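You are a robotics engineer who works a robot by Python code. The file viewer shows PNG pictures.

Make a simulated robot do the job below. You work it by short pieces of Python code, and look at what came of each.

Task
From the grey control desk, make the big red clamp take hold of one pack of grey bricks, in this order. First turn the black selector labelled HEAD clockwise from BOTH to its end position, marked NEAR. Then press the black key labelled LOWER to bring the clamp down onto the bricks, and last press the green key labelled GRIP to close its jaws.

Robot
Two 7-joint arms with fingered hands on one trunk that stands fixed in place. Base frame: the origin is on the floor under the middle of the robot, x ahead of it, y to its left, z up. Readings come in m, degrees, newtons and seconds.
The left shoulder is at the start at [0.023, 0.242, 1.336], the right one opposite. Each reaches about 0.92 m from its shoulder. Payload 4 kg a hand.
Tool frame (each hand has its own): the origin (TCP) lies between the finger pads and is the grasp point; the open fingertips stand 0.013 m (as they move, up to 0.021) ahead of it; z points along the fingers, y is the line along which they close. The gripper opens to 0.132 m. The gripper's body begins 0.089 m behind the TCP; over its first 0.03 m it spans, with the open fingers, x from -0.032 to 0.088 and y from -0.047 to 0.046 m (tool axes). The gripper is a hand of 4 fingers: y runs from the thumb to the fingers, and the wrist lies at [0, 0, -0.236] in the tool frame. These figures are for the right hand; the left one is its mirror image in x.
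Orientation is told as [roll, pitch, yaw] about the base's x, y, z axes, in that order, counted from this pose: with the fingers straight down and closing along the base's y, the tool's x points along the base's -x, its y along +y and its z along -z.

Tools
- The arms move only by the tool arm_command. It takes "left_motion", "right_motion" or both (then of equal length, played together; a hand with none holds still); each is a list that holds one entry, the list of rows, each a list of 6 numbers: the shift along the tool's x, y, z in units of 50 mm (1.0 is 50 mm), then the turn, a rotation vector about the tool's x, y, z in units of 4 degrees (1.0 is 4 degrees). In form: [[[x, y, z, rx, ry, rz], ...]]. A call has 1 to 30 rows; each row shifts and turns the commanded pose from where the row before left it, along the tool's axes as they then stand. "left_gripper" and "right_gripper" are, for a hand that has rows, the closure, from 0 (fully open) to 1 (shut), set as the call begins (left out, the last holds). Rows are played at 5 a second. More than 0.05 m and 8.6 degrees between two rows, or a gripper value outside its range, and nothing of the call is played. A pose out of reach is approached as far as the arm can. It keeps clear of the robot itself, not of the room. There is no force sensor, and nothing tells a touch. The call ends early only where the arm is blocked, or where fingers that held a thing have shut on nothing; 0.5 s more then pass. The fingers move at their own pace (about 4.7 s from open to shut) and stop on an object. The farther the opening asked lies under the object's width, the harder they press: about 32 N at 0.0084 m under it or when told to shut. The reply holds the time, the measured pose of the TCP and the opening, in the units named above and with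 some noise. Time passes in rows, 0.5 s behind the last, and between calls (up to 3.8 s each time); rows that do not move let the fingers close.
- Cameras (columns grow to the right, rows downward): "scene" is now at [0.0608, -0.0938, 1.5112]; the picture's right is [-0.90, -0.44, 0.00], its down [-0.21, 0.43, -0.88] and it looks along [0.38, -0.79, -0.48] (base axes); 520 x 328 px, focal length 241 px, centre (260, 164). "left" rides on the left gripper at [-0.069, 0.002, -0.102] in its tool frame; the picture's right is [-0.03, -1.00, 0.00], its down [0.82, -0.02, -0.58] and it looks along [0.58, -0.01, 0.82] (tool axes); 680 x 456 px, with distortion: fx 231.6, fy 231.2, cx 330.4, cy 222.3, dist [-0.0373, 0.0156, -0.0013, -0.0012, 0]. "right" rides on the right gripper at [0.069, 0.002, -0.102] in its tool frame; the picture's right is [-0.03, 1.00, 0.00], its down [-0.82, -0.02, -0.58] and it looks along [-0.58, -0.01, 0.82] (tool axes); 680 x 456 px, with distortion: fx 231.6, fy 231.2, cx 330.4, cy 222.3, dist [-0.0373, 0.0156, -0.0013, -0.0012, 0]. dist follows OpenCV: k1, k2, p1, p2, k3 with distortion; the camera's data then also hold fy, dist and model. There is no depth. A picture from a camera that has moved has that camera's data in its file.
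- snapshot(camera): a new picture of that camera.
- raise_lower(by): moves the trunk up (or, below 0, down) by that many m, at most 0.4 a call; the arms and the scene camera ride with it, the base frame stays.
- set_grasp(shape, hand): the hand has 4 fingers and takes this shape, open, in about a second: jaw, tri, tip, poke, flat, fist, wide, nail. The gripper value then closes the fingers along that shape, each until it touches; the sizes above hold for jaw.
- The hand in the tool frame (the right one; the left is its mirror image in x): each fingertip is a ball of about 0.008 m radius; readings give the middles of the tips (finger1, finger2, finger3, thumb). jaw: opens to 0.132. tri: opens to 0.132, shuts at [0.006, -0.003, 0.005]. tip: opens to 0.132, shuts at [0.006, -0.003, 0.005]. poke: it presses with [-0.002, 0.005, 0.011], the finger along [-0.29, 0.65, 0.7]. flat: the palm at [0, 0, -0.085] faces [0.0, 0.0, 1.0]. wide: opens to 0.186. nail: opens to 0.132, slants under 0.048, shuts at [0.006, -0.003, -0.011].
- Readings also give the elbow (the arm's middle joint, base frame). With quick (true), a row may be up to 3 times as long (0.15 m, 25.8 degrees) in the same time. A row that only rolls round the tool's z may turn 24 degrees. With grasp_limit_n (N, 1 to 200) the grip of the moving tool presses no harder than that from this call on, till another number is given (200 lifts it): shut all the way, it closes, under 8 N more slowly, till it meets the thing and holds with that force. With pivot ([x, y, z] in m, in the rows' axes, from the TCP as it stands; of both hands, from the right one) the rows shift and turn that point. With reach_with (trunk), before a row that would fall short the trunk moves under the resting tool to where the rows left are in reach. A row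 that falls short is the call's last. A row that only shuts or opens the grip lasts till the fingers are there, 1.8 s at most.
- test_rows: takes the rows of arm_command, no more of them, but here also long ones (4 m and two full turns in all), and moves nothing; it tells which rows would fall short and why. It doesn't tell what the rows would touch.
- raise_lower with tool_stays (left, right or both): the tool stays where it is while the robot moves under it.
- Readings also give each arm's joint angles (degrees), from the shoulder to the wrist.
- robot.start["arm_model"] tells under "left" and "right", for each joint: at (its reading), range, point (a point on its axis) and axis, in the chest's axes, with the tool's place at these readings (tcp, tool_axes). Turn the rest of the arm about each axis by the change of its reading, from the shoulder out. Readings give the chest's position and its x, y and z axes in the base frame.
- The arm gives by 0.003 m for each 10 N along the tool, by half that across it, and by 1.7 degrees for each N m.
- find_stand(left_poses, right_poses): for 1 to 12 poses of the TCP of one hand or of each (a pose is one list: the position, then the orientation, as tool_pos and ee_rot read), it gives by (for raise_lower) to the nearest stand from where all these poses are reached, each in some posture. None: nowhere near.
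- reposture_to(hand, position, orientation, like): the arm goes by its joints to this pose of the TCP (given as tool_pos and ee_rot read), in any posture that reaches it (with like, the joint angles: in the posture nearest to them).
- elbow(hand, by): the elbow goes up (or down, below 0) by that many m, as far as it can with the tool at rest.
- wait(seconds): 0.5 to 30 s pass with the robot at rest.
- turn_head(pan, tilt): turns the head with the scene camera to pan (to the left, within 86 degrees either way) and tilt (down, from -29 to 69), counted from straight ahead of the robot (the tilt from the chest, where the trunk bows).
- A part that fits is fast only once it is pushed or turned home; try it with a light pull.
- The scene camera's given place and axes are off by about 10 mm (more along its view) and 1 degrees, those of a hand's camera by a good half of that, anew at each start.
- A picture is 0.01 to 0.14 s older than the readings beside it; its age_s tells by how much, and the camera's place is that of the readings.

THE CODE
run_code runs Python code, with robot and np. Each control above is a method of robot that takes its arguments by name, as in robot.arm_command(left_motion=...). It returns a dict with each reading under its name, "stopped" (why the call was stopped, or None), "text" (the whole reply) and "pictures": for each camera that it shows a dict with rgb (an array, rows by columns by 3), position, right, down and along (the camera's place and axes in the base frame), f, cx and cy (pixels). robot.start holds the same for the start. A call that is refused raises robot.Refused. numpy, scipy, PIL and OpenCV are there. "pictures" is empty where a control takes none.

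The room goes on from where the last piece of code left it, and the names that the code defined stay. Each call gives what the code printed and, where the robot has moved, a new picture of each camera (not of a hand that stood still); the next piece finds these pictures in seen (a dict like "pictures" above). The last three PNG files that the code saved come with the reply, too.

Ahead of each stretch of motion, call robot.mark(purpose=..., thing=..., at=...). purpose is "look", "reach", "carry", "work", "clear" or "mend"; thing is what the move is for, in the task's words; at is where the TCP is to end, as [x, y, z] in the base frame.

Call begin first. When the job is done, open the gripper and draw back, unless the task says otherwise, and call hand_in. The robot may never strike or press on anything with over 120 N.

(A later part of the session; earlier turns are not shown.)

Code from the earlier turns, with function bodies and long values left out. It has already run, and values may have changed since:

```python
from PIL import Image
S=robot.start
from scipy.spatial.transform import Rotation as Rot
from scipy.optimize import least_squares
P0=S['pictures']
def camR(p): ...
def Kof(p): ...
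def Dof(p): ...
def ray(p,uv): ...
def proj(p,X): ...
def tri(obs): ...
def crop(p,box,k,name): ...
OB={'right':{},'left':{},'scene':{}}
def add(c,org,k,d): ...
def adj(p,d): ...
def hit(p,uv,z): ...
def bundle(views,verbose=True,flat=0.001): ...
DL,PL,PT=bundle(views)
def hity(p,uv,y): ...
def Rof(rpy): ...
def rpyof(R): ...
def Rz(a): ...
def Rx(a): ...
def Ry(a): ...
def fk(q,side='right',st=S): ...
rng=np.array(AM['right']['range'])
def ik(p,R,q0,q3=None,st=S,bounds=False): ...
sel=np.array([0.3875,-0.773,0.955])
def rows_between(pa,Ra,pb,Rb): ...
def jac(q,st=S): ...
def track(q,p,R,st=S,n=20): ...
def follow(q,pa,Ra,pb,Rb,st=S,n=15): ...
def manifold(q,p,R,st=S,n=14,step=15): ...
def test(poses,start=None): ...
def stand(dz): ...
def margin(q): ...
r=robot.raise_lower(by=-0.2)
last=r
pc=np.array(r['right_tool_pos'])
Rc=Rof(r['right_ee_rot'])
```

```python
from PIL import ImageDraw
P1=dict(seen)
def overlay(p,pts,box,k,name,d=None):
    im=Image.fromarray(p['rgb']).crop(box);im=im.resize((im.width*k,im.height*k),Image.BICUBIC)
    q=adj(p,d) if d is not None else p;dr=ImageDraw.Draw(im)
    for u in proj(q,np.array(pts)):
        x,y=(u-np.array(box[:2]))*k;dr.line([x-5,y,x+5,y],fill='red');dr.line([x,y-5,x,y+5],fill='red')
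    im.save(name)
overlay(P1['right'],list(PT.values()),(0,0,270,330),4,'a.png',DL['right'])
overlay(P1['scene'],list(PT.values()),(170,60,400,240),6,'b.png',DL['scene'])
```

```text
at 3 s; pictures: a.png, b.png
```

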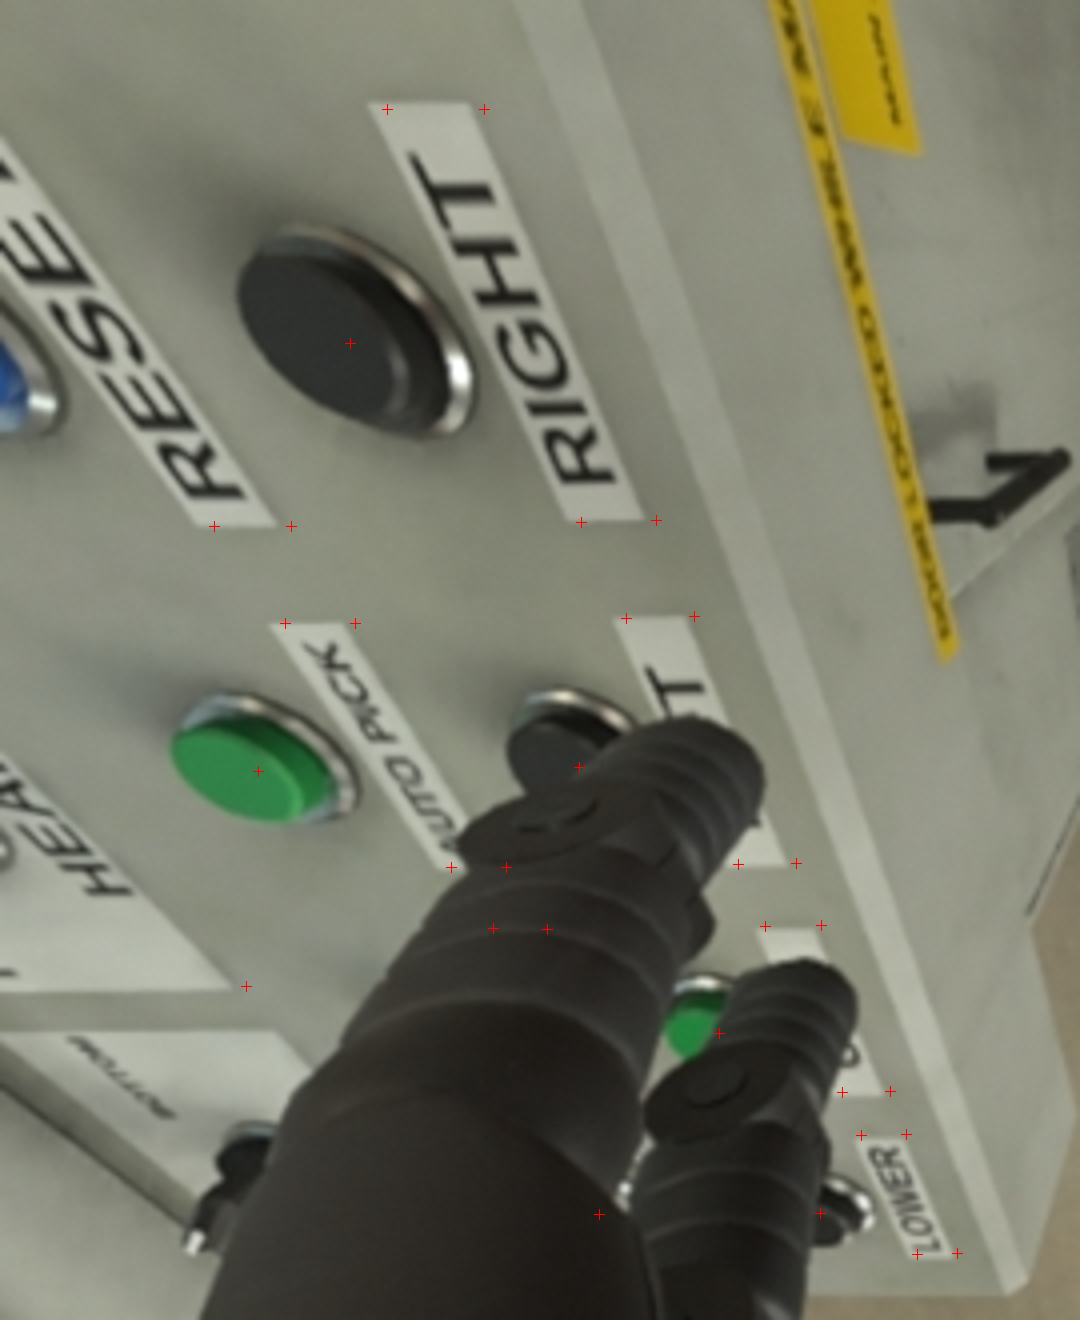

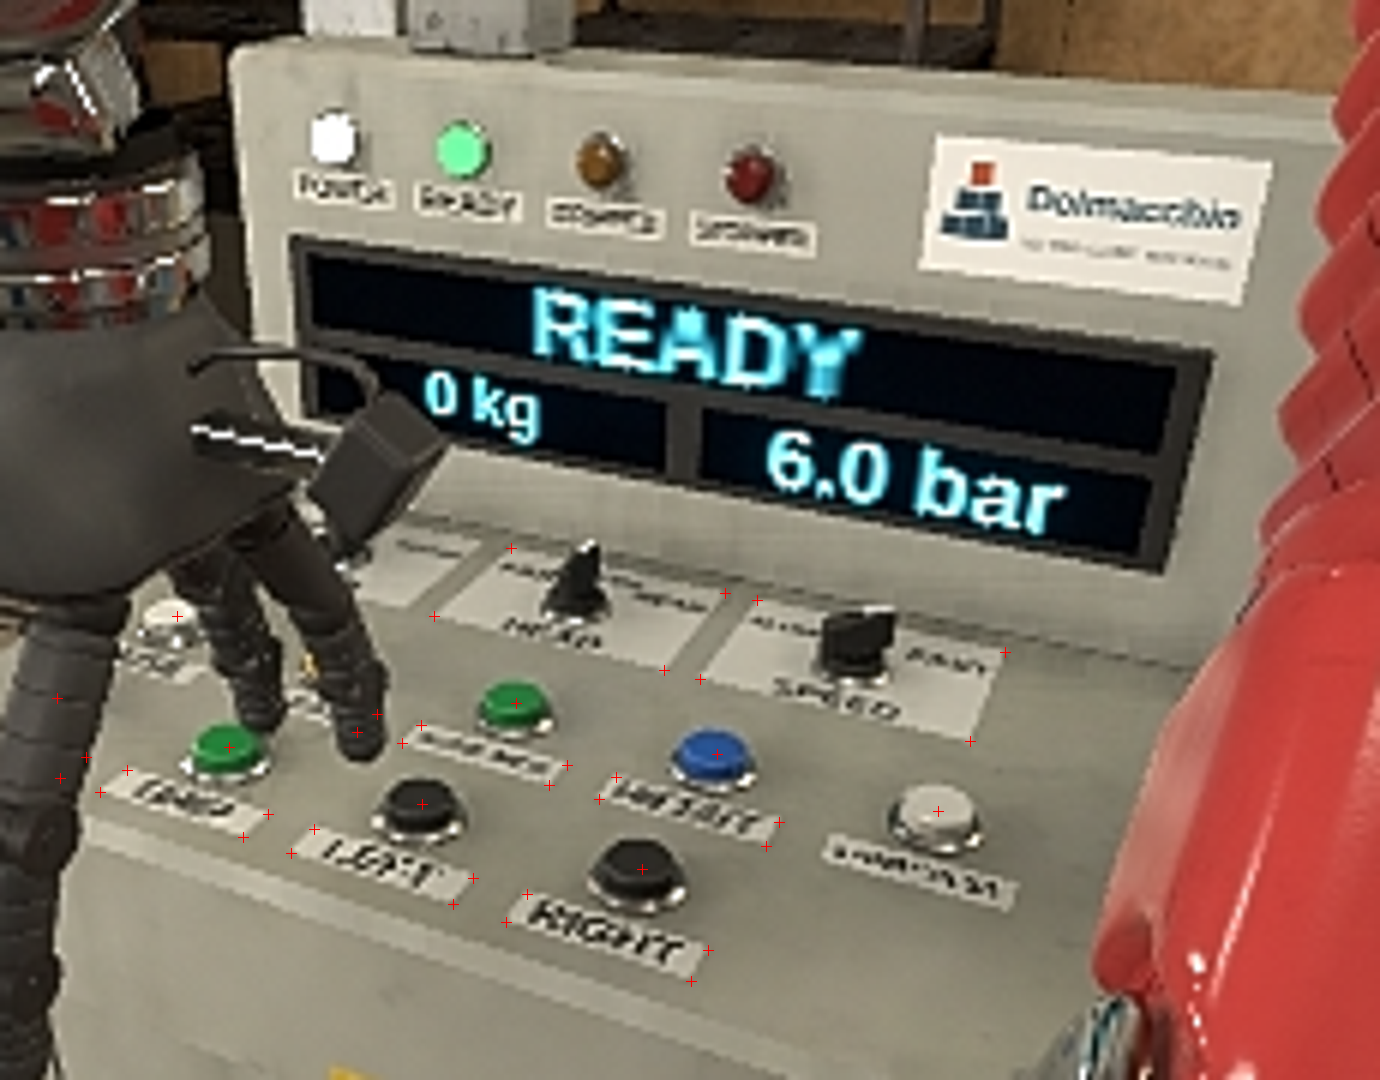

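```python
cmd=[pc.copy(),Rc.copy()]
def ease(n,r=0.3):
    t=(np.arange(n)+.5)/n;v=np.minimum(1,np.minimum(t,1-t)/r);s=np.cumsum(v);return s/s[-1]
def line(pa,Ra,pb,Rb,n,r=0.3):
    rv=Rot.from_matrix(Rb@Ra.T).as_rotvec()
    return [(pa+(pb-pa)*s,Rot.from_rotvec(rv*s).as_matrix()@Ra) for s in ease(n,r)]
def mkrows(poses):
    pa,Ra=cmd;rows=[]
    for p,R in poses:
        rows.append(list(map(float,rows_between(pa,Ra,p,R))));pa,Ra=p,R
    return rows
def show(r):
    for k in ('stopped','clock','right_tool_pos','right_ee_rot','right_finger_gap','right_fingertips','right_joint angles','right_elbow','chest position'): print(k,r.get(k))
def play(poses,**kw):
    global last
    rows=mkrows(poses)
    t=robot.test_rows(right_motion=[rows])
    if 'every row is in reach' not in t['text']:
        print('NOT PLAYED',t['text']);return None
    r=robot.arm_command(right_motion=[rows],**kw);last=r
    cmd[0],cmd[1]=poses[-1][0].copy(),poses[-1][1].copy()
    show(r);print('cmd',cmd[0],rpyof(cmd[1]));return r
Rg=Rx(-7)@Rof([0,0,-90]);pre=sel-Rg[:,2]*0.06
r=play(line(*cmd,pre,Rg,17),right_gripper=0.7)
```

```text
stopped None
clock 7.6
right_tool_pos [0.3854, -0.7659, 1.0145]
right_ee_rot [-0.2, -7.2, -90.1]
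right_finger_gap 0.0378
right_fingertips [[0.0184, 0.0283, 0.0053], [-0.0183, 0.0276, 0.0056], [-0.0171, -0.0275, 0.0056], [0.0177, -0.0287, 0.0057]]
right_joint angles [-10.1, 122.2, -17.0, 63.4, -52.1, 73.9, 149.6]
right_elbow [0.1237, -0.5453, 1.3026]
chest position [0.0265, 0.0001, 1.1351]
cmd [ 0.3875 -0.7657  1.0146] [  0.  -7. -90.]
at 8 s; pictures: scene, right
```

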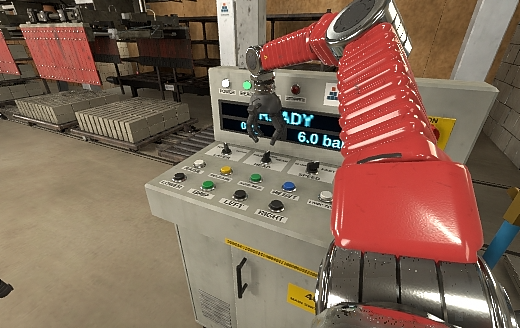

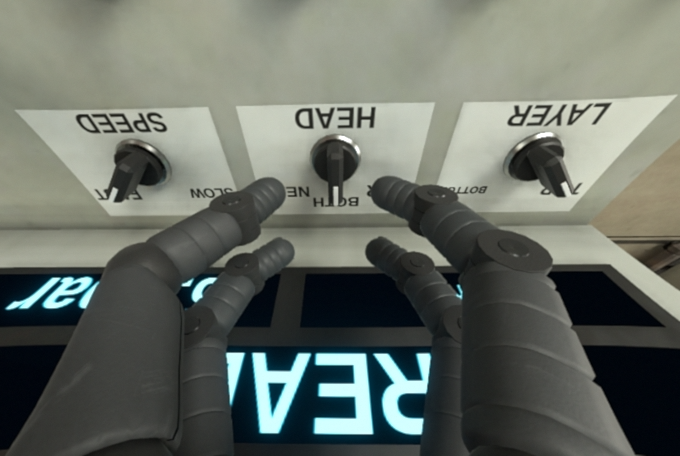

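```python
P2=dict(seen);st2=last
def tips(st): return np.array(st['right_tool_pos'])+np.array(st['right_fingertips'])@Rof(st['right_ee_rot']).T
overlay(P2['right'],list(PT.values())+list(tips(last)),(220,85,460,290),6,'a.png',DL['right'])
overlay(P2['right'],list(PT.values()),(0,85,240,240),5,'b.png',DL['right'])
overlay(P2['scene'],list(PT.values())+list(tips(last)),(160,90,340,230),8,'c.png',DL['scene'])
print({k:v for k,v in P2['right'].items() if k!='rgb'})
```

```text
{'position': array([ 0.3882, -0.6856,  1.1062]), 'right': array([ 0.9996, -0.028 ,  0.001 ]), 'down': array([-0.0213, -0.7369,  0.6756]), 'along': array([-0.0182, -0.6753, -0.7373]), 'f': 231.6, 'cx': 330.4, 'cy': 222.3, 'fy': 231.2, 'dist': array([-0.0373,  0.0156, -0.0013, -0.0012,  0.    ]), 'model': 'radial', 'age_s': 0.044}
at 8 s; pictures: a.png, b.png, c.png
```

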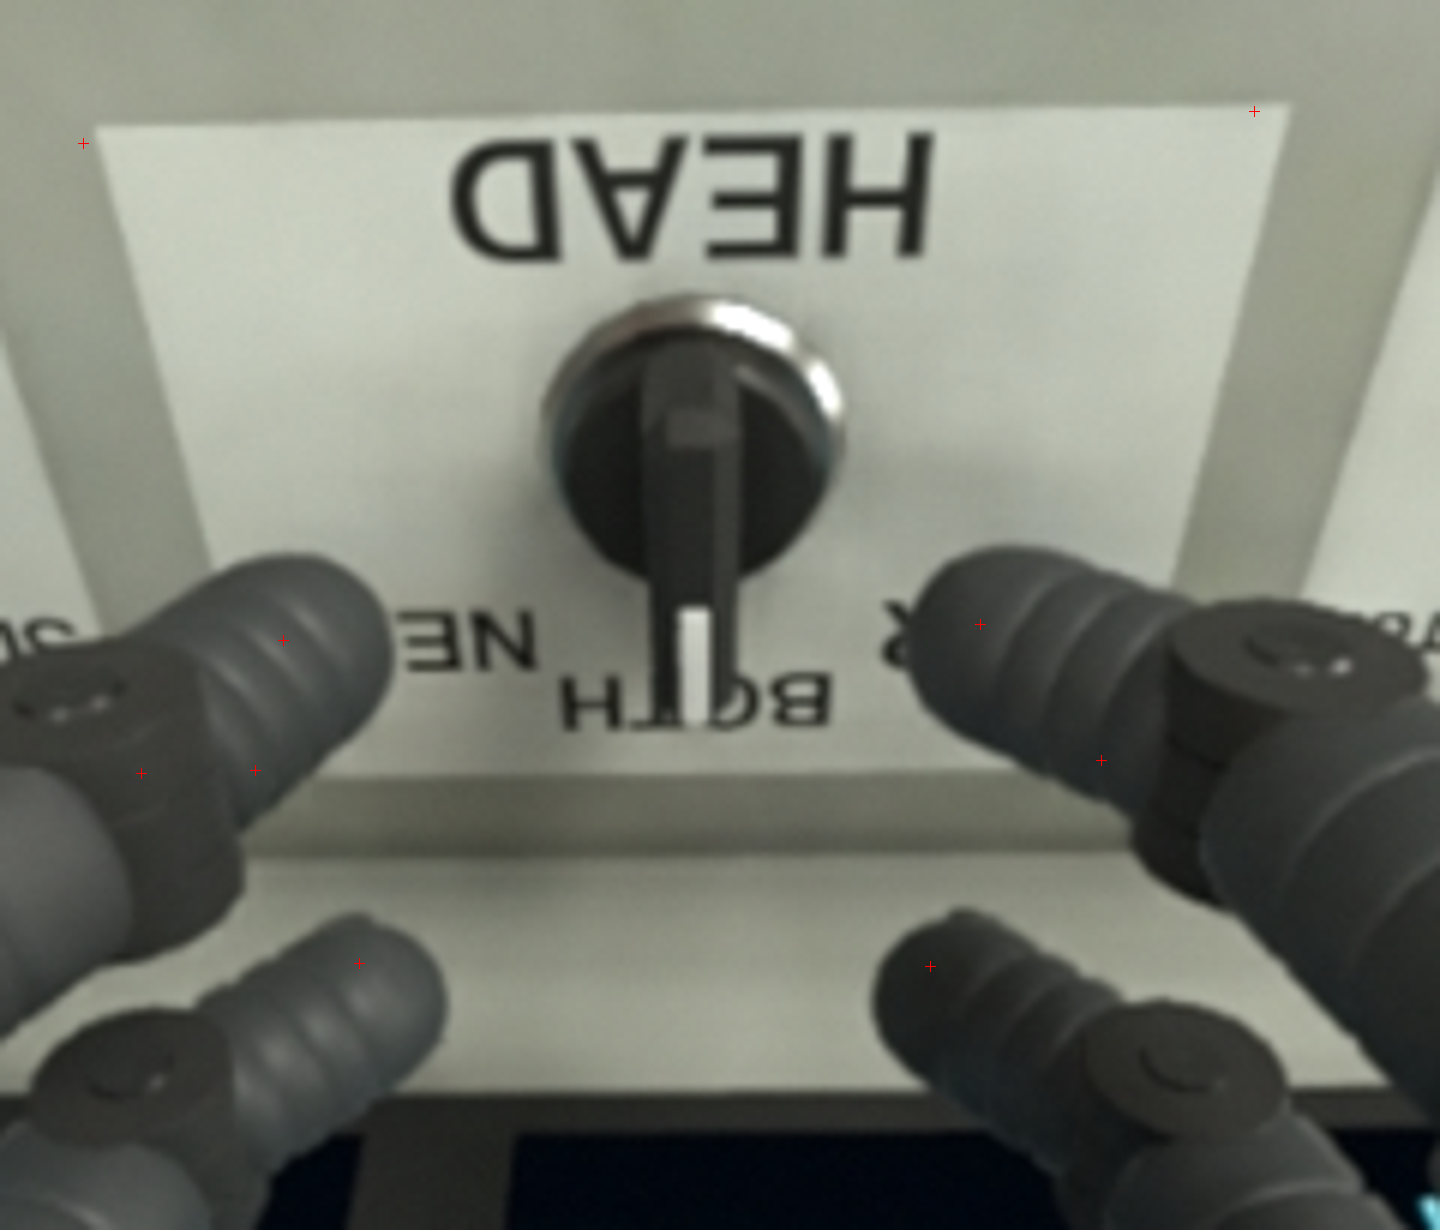

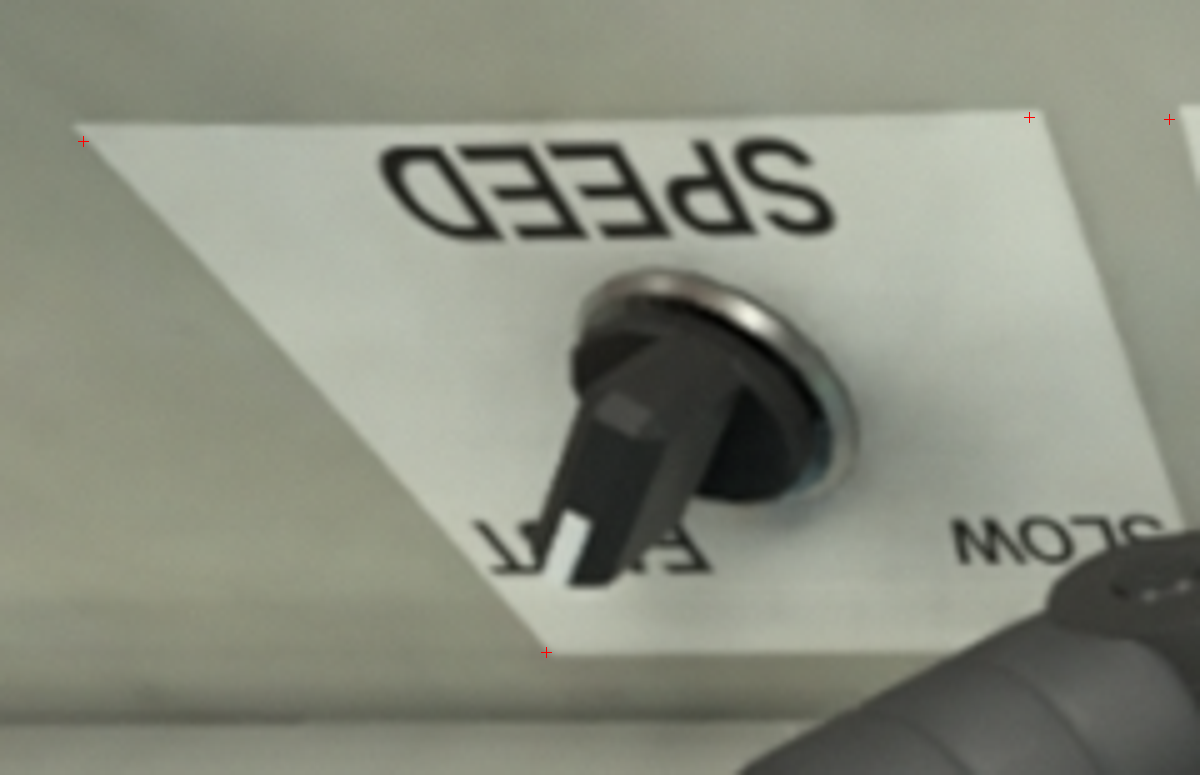

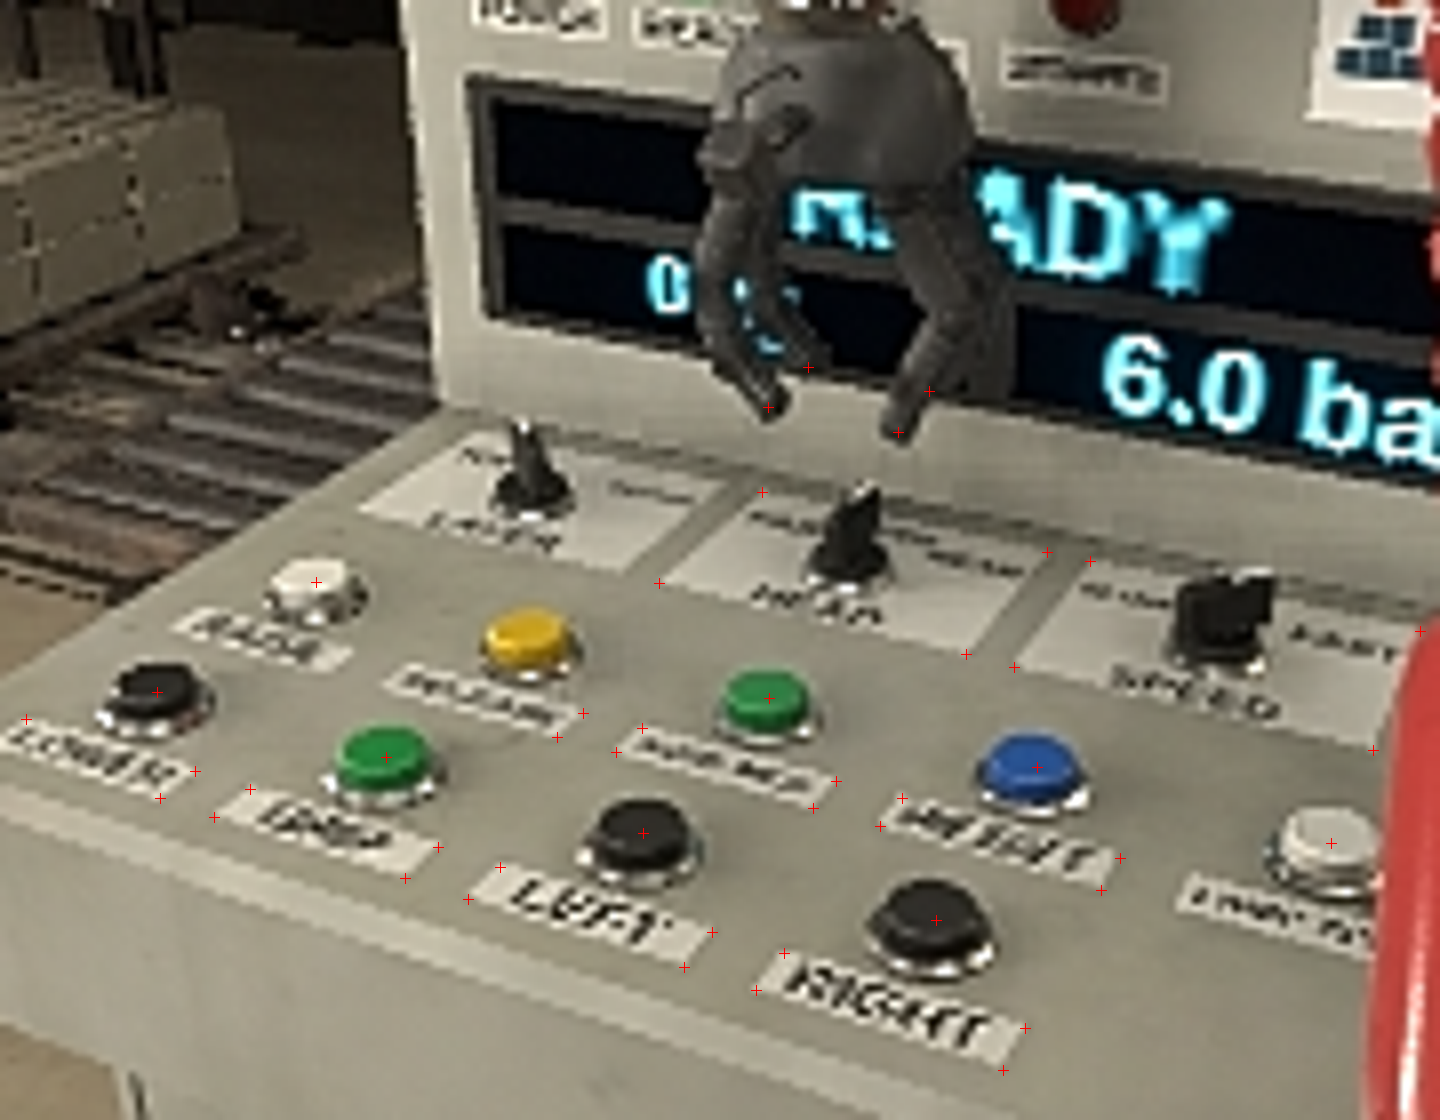

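```python
def mk(org,k,d):
    o={}
    for n,v in d.items():
        if isinstance(v,dict):
            for cn,uv in v.items(): o[n+'_'+cn]=np.array(org)+np.array(uv)/k
        else: o[n]=np.array(org)+np.array(v)/k
    return o
o1=mk((0,0),4,dict(RIGHT=dict(TR=(367,102),BR=(469,103),TL=(568,521),BL=(645,519)),RESET=dict(TL=(198,527),BL=(278,526)),AUTO=dict(TR=(268,624),BR=(342,623)),
 LEFT=dict(TR=(612,618),BR=(686,616),BL=(788,866)),GRIP=dict(TR=(756,929),BR=(811,928),BL=(883,1095)),LOWER=dict(BL=(950,1259)),HEAD=dict(BL=(234,989)),kRIGHT=(320,338),kAUTO=(237,778)))
o2=mk((220,85),6,dict(HEAD=dict(BR=(95,127),BL=(1292,103)),bHo=(696,724),bHi=(694,607)))
o2.update(mk((0,85),5,dict(SPEED=dict(BR=(73,125),BL=(1041,110),TR=(548,655)),bSo=(553,583),bSi=(578,515))))
OB['right'].update(mk((50,105),10,dict(bHo=(368,548),bHi=(465,548))));OB['right'].update(mk((0,0),9,dict(bSo=(15,290),bSi=(188,402))))
OB['left'].update(mk((510,60),6,dict(bSo=(836,1100))))
os2=mk((160,90),8,dict(kLOWER=(155,680),kGRIP=(385,746),kLEFT=(641,823),kRIGHT=(931,910),kAUTO=(766,690),kRESET=(1031,757)))
views=[(c,P0[c],OB[c]) for c in OB]+[('right',P1['right'],o1),('right',P2['right'],o2),('scene',P2['scene'],os2)]
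T2=tips(st2)
known=[('right',P2['right'],T2,np.array([220,85])+np.array([(1003,640),(951,992),(368,995),(298,648)])/6,1.2)]
def bundle2(views,known):
    names=sorted({n for _,_,o in views for n in o})
    names=[n for n in names if sum(n in o for _,_,o in views)>1]
    nv=len(views);B=21+6*nv
    x0=np.zeros(B+2*len(names));x0[18:21]=0.923,0.012,0.036
    isk=np.array([n[0]=='k' for n in names]);isb=np.array([n[0]=='b' for n in names])
    for i,n in enumerate(names):
        c,p,o=[v for v in views if n in v[2]][0];x0[B+2*i:B+2+2*i]=hit(p,o[n],0.923+.012*isk[i]+.036*isb[i])[:2]
    ci={'scene':0,'right':1,'left':2}
    def pts(x): return np.c_[x[B:].reshape(-1,2),x[18]+x[19]*isk+x[20]*isb]
    def cam(x,j):
        c,p,o=views[j];return adj(p,x[6*ci[c]:6*ci[c]+6]+x[21+6*j:27+6*j])
    def res(x):
        X=pts(x);r=[]
        for j,(c,p,o) in enumerate(views):
            idx=[i for i,n in enumerate(names) if n in o]
            r.append(((proj(cam(x,j),X[idx])-np.array([o[names[i]] for i in idx]))/0.4).ravel())
            r.append(x[21+6*j:24+6*j]/.0007);r.append(x[24+6*j:27+6*j]/np.radians(.1))
        for c,p,X,uv,s in known: r.append(((proj(adj(p,x[6*ci[c]:6*ci[c]+6]),X)-uv)/s).ravel())
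        for c,i in ci.items():
            s=1 if c=='scene' else .55
            r.append(x[6*i:6*i+3]/(.007*s));r.append(x[6*i+3:6*i+6]/(np.radians(.7)*s))
        return np.concatenate(r)
    s=least_squares(res,x0);x=s.x
    sd=np.sqrt(np.diag(np.linalg.inv(s.jac.T@s.jac)))
    print('rms',np.sqrt(np.mean(s.fun**2)))
    for c,i in ci.items(): print(c,x[6*i:6*i+3],np.degrees(x[6*i+3:6*i+6]))
    print('plane',x[18:21],sd[18:21],'pt sd',sd[B:B+2])
    return {c:x[6*i:6*i+6] for c,i in ci.items()},x[18:21],dict(zip(names,pts(x))),[cam(x,j) for j in range(nv)]
DL,PL,PT,CV=bundle2(views,known)
for n,X in PT.items():
    if n[0] in 'kb' or n[:4]=='HEAD':print(n,X)
c2=CV[4];zt=PL[0]+PL[2];o=np.array([220,85])
for n,uv,z in [('top near end',(690,445),zt),('chamfer',(690,410),zt-.003),('side L',(645,500),zt-.003),('side R',(741,500),zt-.003),('bezel near',(693,292),PL[0]),('bezel L',(541,425),PL[0]+.002),('bezel R',(846,420),PL[0]+.002),('riser',(690,857),PL[0])]: print(n,hit(c2,o+np.array(uv)/6,z))
yend=hit(c2,o+np.array((690,410))/6,zt-.003)[1]
print('blade foot',hity(c2,o+np.array((690,345))/6,yend))
```

```text
rms 0.6202803889499081
scene [ 0.0029 -0.0061  0.0084] [ 0.2751  0.3725 -0.0559]
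right [ 0.0001 -0.0059  0.0061] [ 0.404  -0.0698 -0.6664]
left [ 0.0024  0.0027 -0.    ] [-0.5197 -0.0722 -0.1652]
plane [0.9236 0.0092 0.0343] [0.0013 0.0005 0.0005] pt sd [0.0009 0.001 ]
HEAD_BL [ 0.4588 -0.7314  0.9236]
HEAD_BR [ 0.3191 -0.7319  0.9236]
HEAD_TL [ 0.4593 -0.831   0.9236]
HEAD_TR [ 0.3191 -0.8307  0.9236]
bHi [ 0.3889 -0.7772  0.9579]
bHo [ 0.389  -0.795   0.9579]
bSi [ 0.2267 -0.7763  0.9579]
bSo [ 0.2146 -0.7886  0.9579]
kAUTO [ 0.3696 -0.6565  0.9328]
kGRIP [ 0.4747 -0.561   0.9328]
kLAMP [ 0.16   -0.6552  0.9328]
kLEFT [ 0.3694 -0.5604  0.9328]
kLOWER [ 0.5783 -0.5599  0.9328]
kRAISE [ 0.5792 -0.6558  0.9328]
kRESET [ 0.2638 -0.6561  0.9328]
kRIGHT [ 0.2631 -0.5614  0.9328]
top near end [ 0.3886 -0.7564  0.9579]
chamfer [ 0.3886 -0.7537  0.9549]
side L [ 0.3834 -0.7647  0.9549]
side R [ 0.3944 -0.7648  0.9549]
bezel near [ 0.3892 -0.7528  0.9236]
bezel L [ 0.3689 -0.7695  0.9256]
bezel R [ 0.4094 -0.7694  0.9256]
riser [ 0.3882 -0.8509  0.9236]
blade foot [ 0.3887 -0.7537  0.9376]
at 8 s; pictures: none, as the robot has not moved
```

```python
ax=np.array([0.389,-0.774,0.9495])
g=ax-Rg[:,2]*0.0053
robot.mark(purpose="reach",thing="black selector labelled HEAD",at=[float(v) for v in g.round(4)])
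cmd=[np.array(last['right_tool_pos']),Rof(last['right_ee_rot'])]
r=play(line(*cmd,g,Rg,7))
print(tips(last))
```

```text
stopped None
clock 9.4
right_tool_pos [0.391, -0.7736, 0.9548]
right_ee_rot [0.2, -6.9, -90.3]
right_finger_gap 0.0378
right_fingertips [[0.0184, 0.0283, 0.0053], [-0.0183, 0.0276, 0.0056], [-0.0171, -0.0275, 0.0056], [0.0177, -0.0287, 0.0057]]
right_joint angles [-16.0, 118.5, -15.4, 63.3, -52.6, 68.0, 149.9]
right_elbow [0.1321, -0.5597, 1.2738]
chest position [0.0266, 0.0001, 1.1351]
cmd [ 0.389  -0.7734  0.9548] [  0.  -7. -90.]
[[ 0.4194 -0.7561  0.9474]
 [ 0.4185 -0.7926  0.9515]
 [ 0.3634 -0.7911  0.9512]
 [ 0.3624 -0.7566  0.9469]]
at 9 s; pictures: scene, right
```

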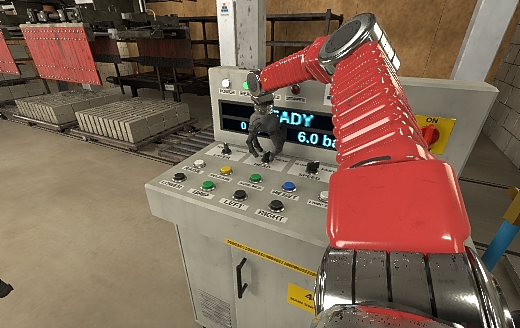

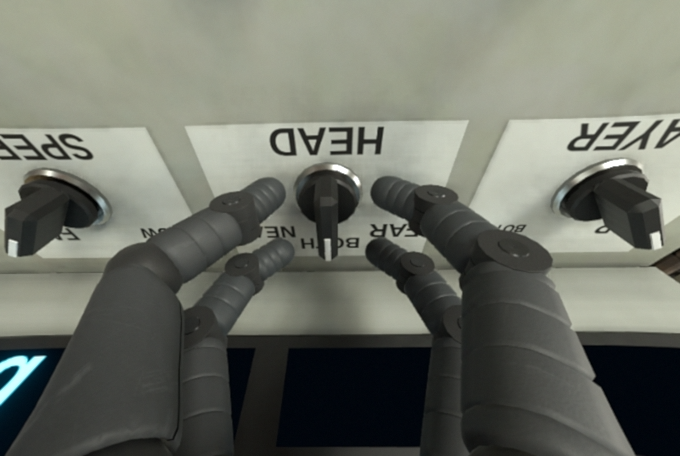

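```python
P3=dict(seen);st3=last
pm=np.array(last['right_tool_pos']);Rm=Rof(last['right_ee_rot'])
closed=[pm+Rm@np.array([sx*.018,sy*.0135,.0053]) for sx in(1,-1) for sy in (1,-1)]
overlay(P3['right'],[PT[n] for n in('HEAD_BL','HEAD_BR','bHo','bHi')]+list(tips(last))+closed,(175,105,485,300),5,'a.png',DL['right'])
crop(P3['scene'],(225,115,305,185),12,'b.png')
```

```text
at 9 s; pictures: a.png, b.png
```

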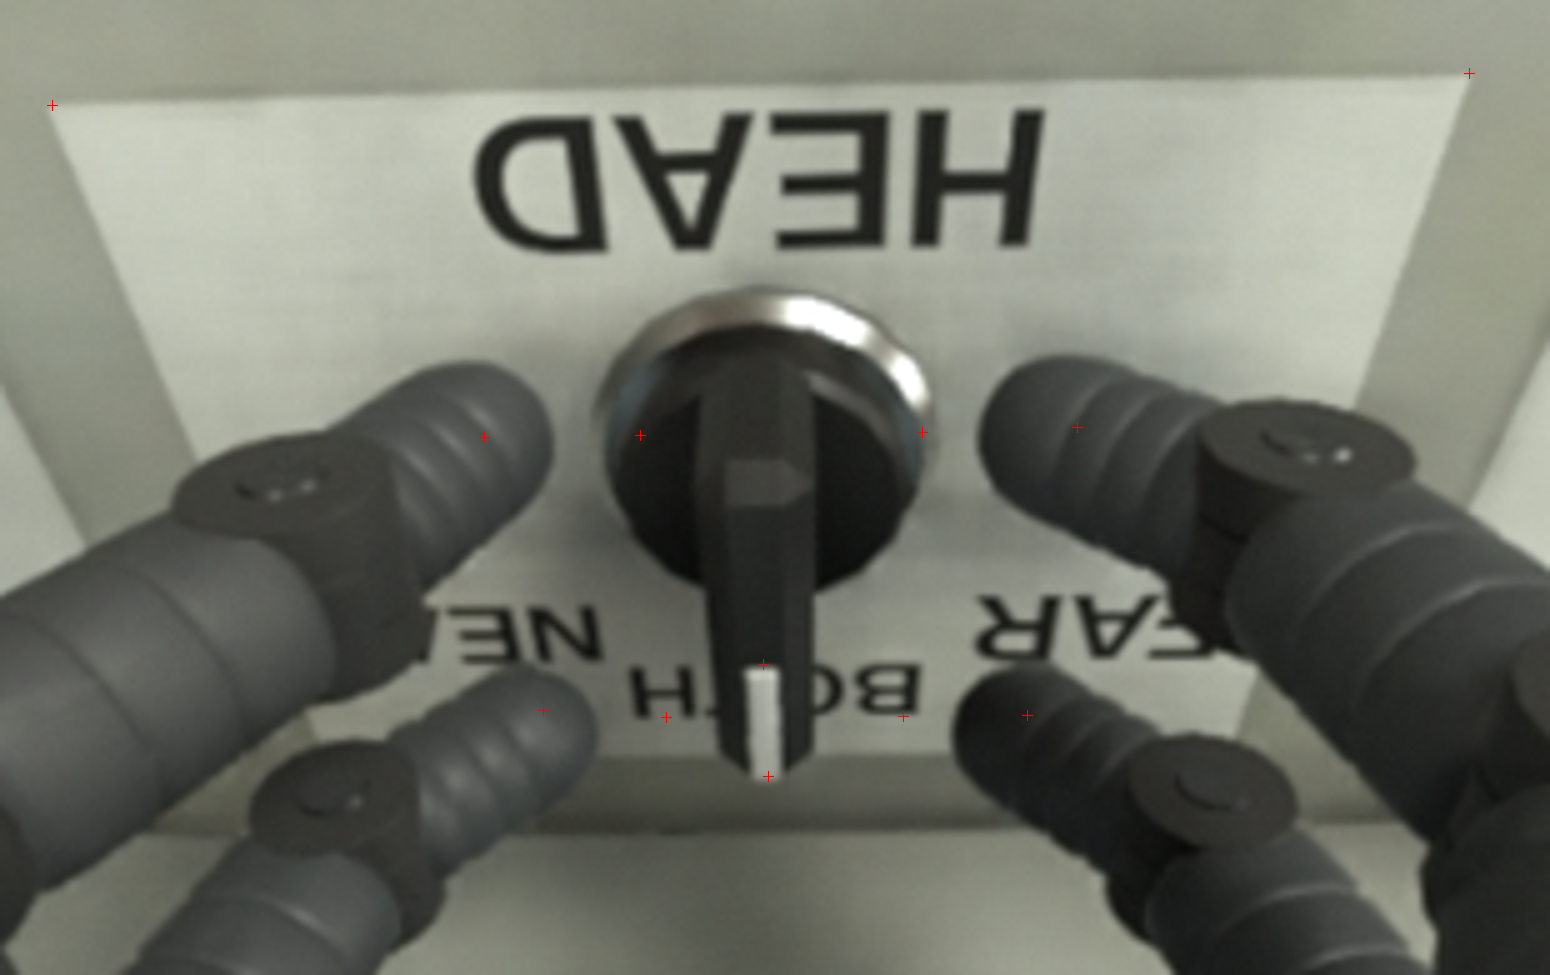

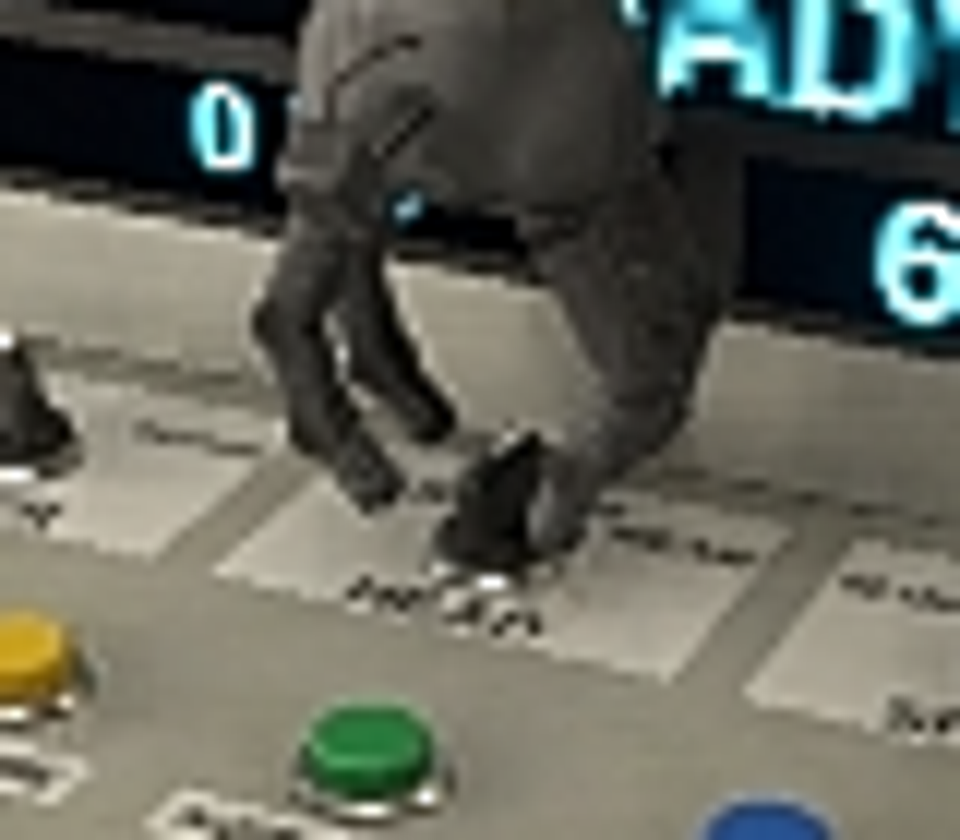

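```python
cmd=[np.array(last['right_tool_pos']),Rof(last['right_ee_rot'])]
g2=cmd[0]+[-0.0013,0.0004,0]
r=play(line(*cmd,g2,cmd[1],2)+[(g2,cmd[1])]*5,right_gripper=1.0,grasp_limit_n=20)
print(tips(last))
```

```text
stopped None
clock 12.3
right_tool_pos [0.3895, -0.7737, 0.9538]
right_ee_rot [0.1, -6.9, -90.0]
right_finger_gap 0.0065
right_fingertips [[0.0172, 0.0117, 0.0041], [-0.0184, 0.0106, 0.0056], [-0.0176, -0.0101, 0.0055], [0.0184, -0.0102, 0.0051]]
right_joint angles [-15.5, 118.5, -15.9, 63.8, -52.8, 67.7, 150.2]
right_elbow [0.1298, -0.5564, 1.2746]
chest position [0.0265, -0.0002, 1.1351]
cmd [ 0.3897 -0.7732  0.9548] [  0.2  -6.9 -90.3]
[[ 0.4012 -0.7571  0.9477]
 [ 0.4001 -0.7926  0.9505]
 [ 0.3794 -0.7918  0.9504]
 [ 0.3793 -0.756   0.9465]]
at 12 s; pictures: scene, right
```

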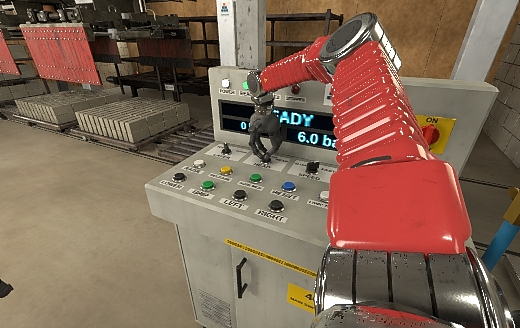

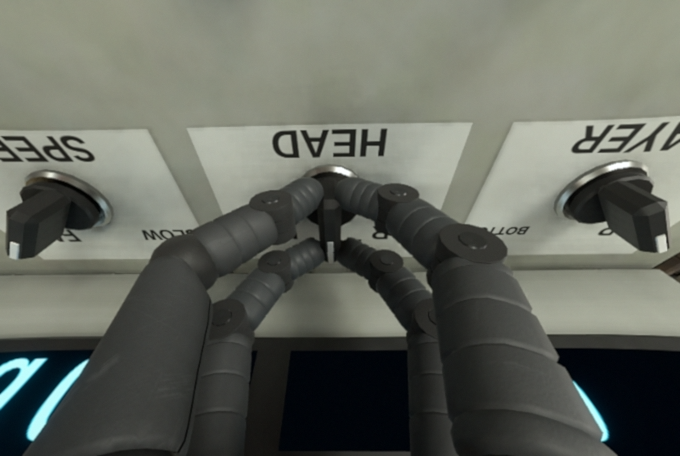

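```python
axp=np.array([0.3893,-0.774,0.95])
def arc(a,n):
    p0,R_=cmd
    return [(axp+Rz(a*s)@(p0-axp),Rz(a*s)@R_) for s in ease(n,0.25)]
ps=arc(-47,13)
robot.mark(purpose="work",thing="black selector labelled HEAD",at=[float(v) for v in ps[-1][0].round(4)])
r=play(ps)
print(tips(last))
```

```text
stopped None
clock 15.4
right_tool_pos [0.391, -0.7734, 0.9535]
right_ee_rot [0.1, -6.7, -136.6]
right_finger_gap 0.0065
right_fingertips [[0.0172, 0.0117, 0.0041], [-0.0184, 0.0106, 0.0056], [-0.0176, -0.0092, 0.0044], [0.0184, -0.0102, 0.0051]]
right_joint angles [-39.5, 138.3, -40.4, 55.8, -0.7, 65.0, 171.9]
right_elbow [0.2405, -0.4915, 1.2952]
chest position [0.0267, -0.0003, 1.1351]
cmd [ 0.3902 -0.7737  0.9548] [   0.2   -6.9 -137.3]
[[ 0.4111 -0.7705  0.9474]
 [ 0.3845 -0.7941  0.9501]
 [ 0.3716 -0.7791  0.9512]
 [ 0.3968 -0.7538  0.9463]]
at 15 s; pictures: scene, right
```

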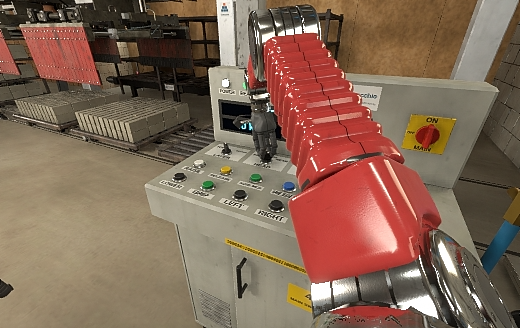

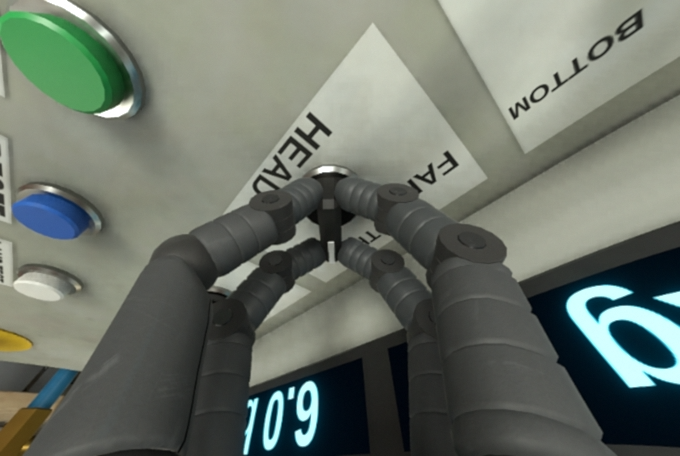

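```python
P4=dict(seen)
c0=np.array([0.389,-0.774,0.958])
pts=[c0+Rz(-45)@np.array([0,-d,0]) for d in (0.003,0.021,-0.0176)]
overlay(P4['right'],pts,(280,150,380,280),9,'a.png',DL['right'])
```

```text
at 15 s; pictures: a.png
```

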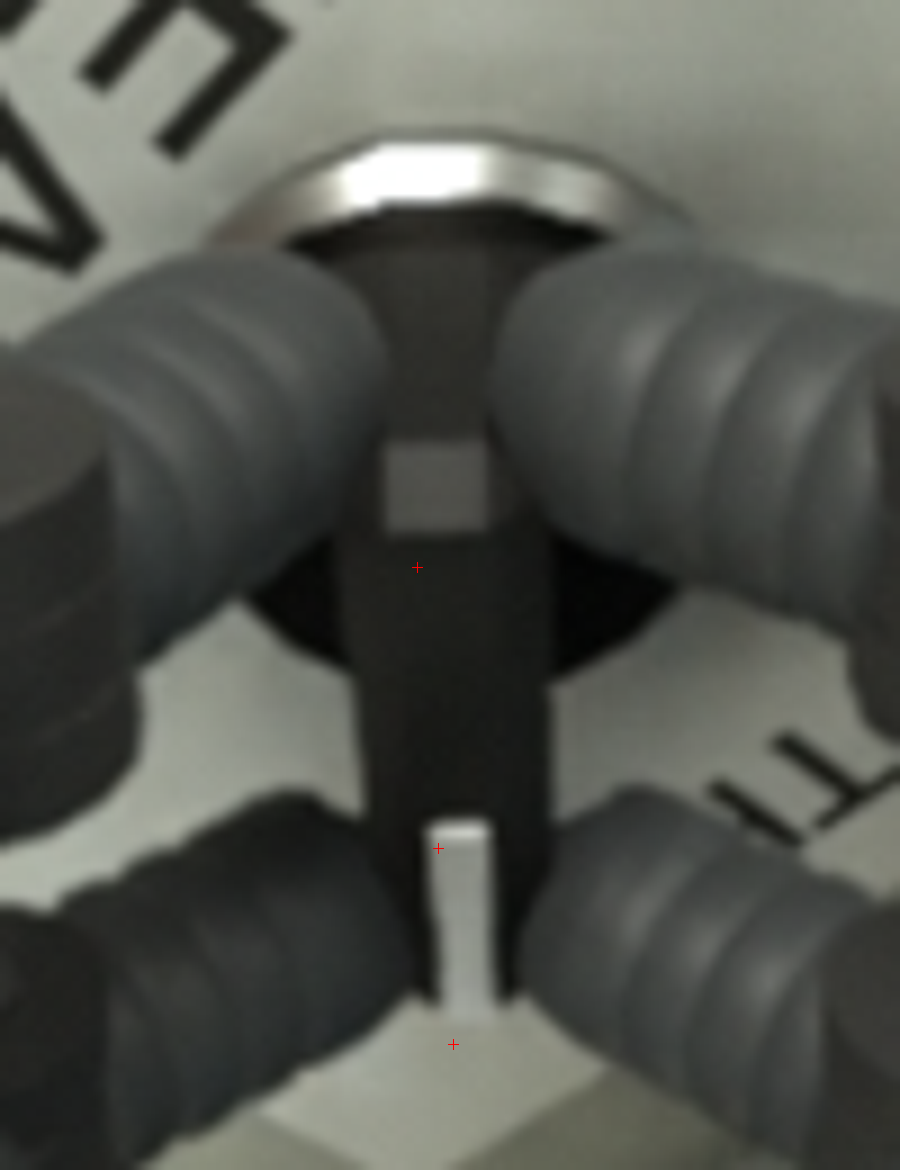

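```python
up=cmd[0]+np.array([0.008,0.012,0.05])
robot.mark(purpose="clear",thing="black selector labelled HEAD",at=[float(v) for v in up.round(4)])
r=play([(cmd[0].copy(),cmd[1].copy())]*4+line(*cmd,up,cmd[1],5),right_gripper=0.72)
crop(r['pictures']['right'],(200,60,460,260),5,'a.png') if 'right' in r['pictures'] else None
```

```text
stopped None
clock 18.8
right_tool_pos [0.3979, -0.7613, 1.005]
right_ee_rot [0.1, -6.8, -137.1]
right_finger_gap 0.036
right_fingertips [[0.0181, 0.0257, 0.005], [-0.0184, 0.0259, 0.0049], [-0.0183, -0.0259, 0.0062], [0.018, -0.027, 0.0052]]
right_joint angles [-35.6, 141.7, -42.3, 55.2, -1.0, 70.1, 173.0]
right_elbow [0.2378, -0.4772, 1.3168]
chest position [0.0267, 0.0, 1.1351]
cmd [ 0.3982 -0.7617  1.0048] [   0.2   -6.9 -137.3]
at 19 s; pictures: scene, right
```

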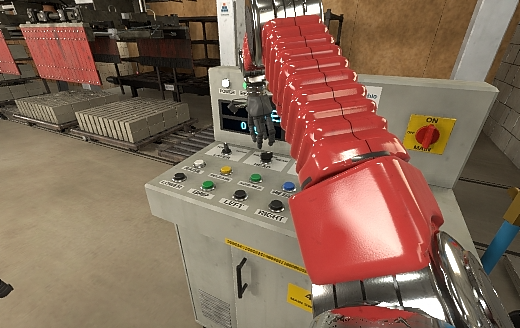

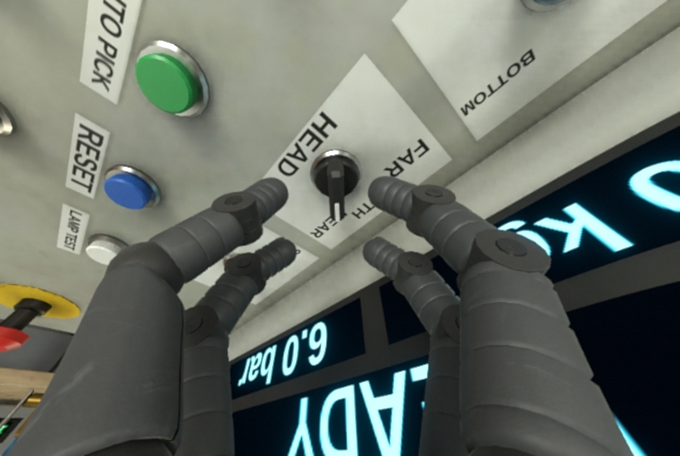

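```python
kL=PT['kLOWER'].copy();kG=PT['kGRIP'].copy()
Rk=Rof([0,0,-90]);pk=np.array([-0.002,0.005,0.011])
tl=kL-Rk@pk
robot.mark(purpose="reach",thing="black key labelled LOWER",at=[float(v) for v in tl.round(4)])
r=play(line(*cmd,tl+[0,0,0.05],Rk,11))
if r is not None:
    last=robot.set_grasp(shape="poke",hand="right");show(last);print(last['text'][-400:]);print(tips(last))
```

```text
stopped None
clock 21.5
right_tool_pos [0.5718, -0.5564, 0.9938]
right_ee_rot [0.0, -0.1, -89.7]
right_finger_gap 0.036
right_fingertips [[0.0181, 0.0257, 0.005], [-0.0184, 0.0259, 0.0049], [-0.0183, -0.0259, 0.0062], [0.018, -0.027, 0.0052]]
right_joint angles [-39.7, 146.9, -4.0, 60.4, -20.9, 69.4, 159.7]
right_elbow [0.2736, -0.4385, 1.3211]
chest position [0.0267, 0.0002, 1.1355]
cmd [ 0.5733 -0.5579  0.9938] [  0.   0. -90.]
stopped None
clock 23.1
right_tool_pos [0.5719, -0.5567, 0.9933]
right_ee_rot [0.1, -0.1, -89.8]
right_finger_gap 0.0
right_fingertips [[0.0182, 0.0107, -0.0309], [-0.018, 0.0109, -0.032], [-0.0178, -0.0082, -0.0312], [0.001, -0.0006, 0.005]]
right_joint angles [-39.7, 146.8, -4.0, 60.4, -20.9, 69.3, 159.7]
right_elbow [0.2736, -0.4385, 1.3211]
chest position [0.0268, 0.0001, 1.1355]
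07, -0.0309], [-0.018, 0.0109, -0.032], [-0.0178, -0.0082, -0.0312], [0.001, -0.0006, 0.005]]
right_joint angles: [-39.7, 146.8, -4.0, 60.4, -20.9, 69.3, 159.7]
right_elbow: [0.2736, -0.4385, 1.3211]
trunk travel left (down, up): [-0.362, 0.393]
chest position: [0.0268, 0.0001, 1.1355]
chest axes: [[0.9949, 0.0, -0.1014], [0.0, 1.0, 0.0001], [0.1014, -0.0001, 0.9949]]
head pan, tilt: [-64.2, 28.8]
[[ 0.5825 -0.5384  1.0242]
 [ 0.5828 -0.5746  1.0254]
 [ 0.5637 -0.5745  1.0245]
 [ 0.5713 -0.5557  0.9883]]
at 23 s; pictures: scene, right
```

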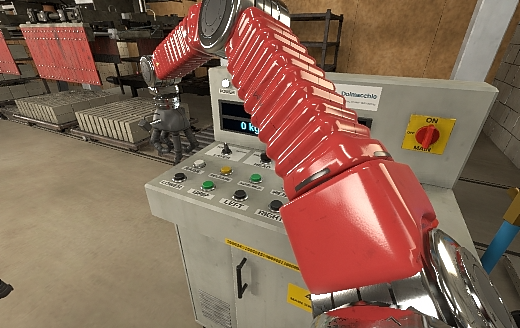

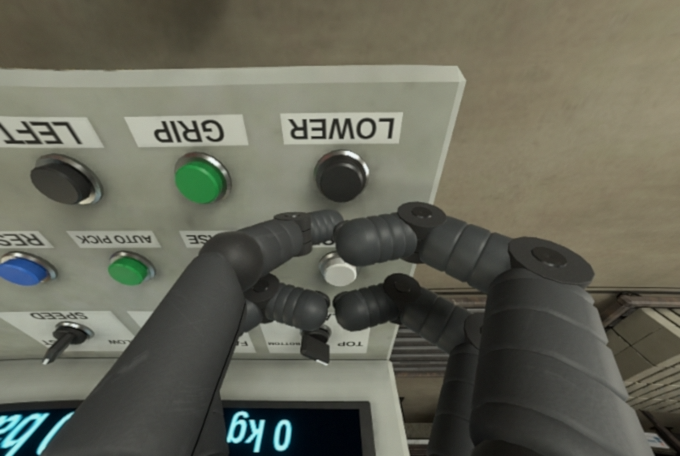

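```python
P5=dict(seen);st5=last
overlay(P5['right'],list(PT.values())+list(tips(last)),(115,100,415,300),5,'a.png',DL['right'])
crop(P5['scene'],(0,0,260,170),6,'b.png')
```

```text
at 23 s; pictures: a.png, b.png
```

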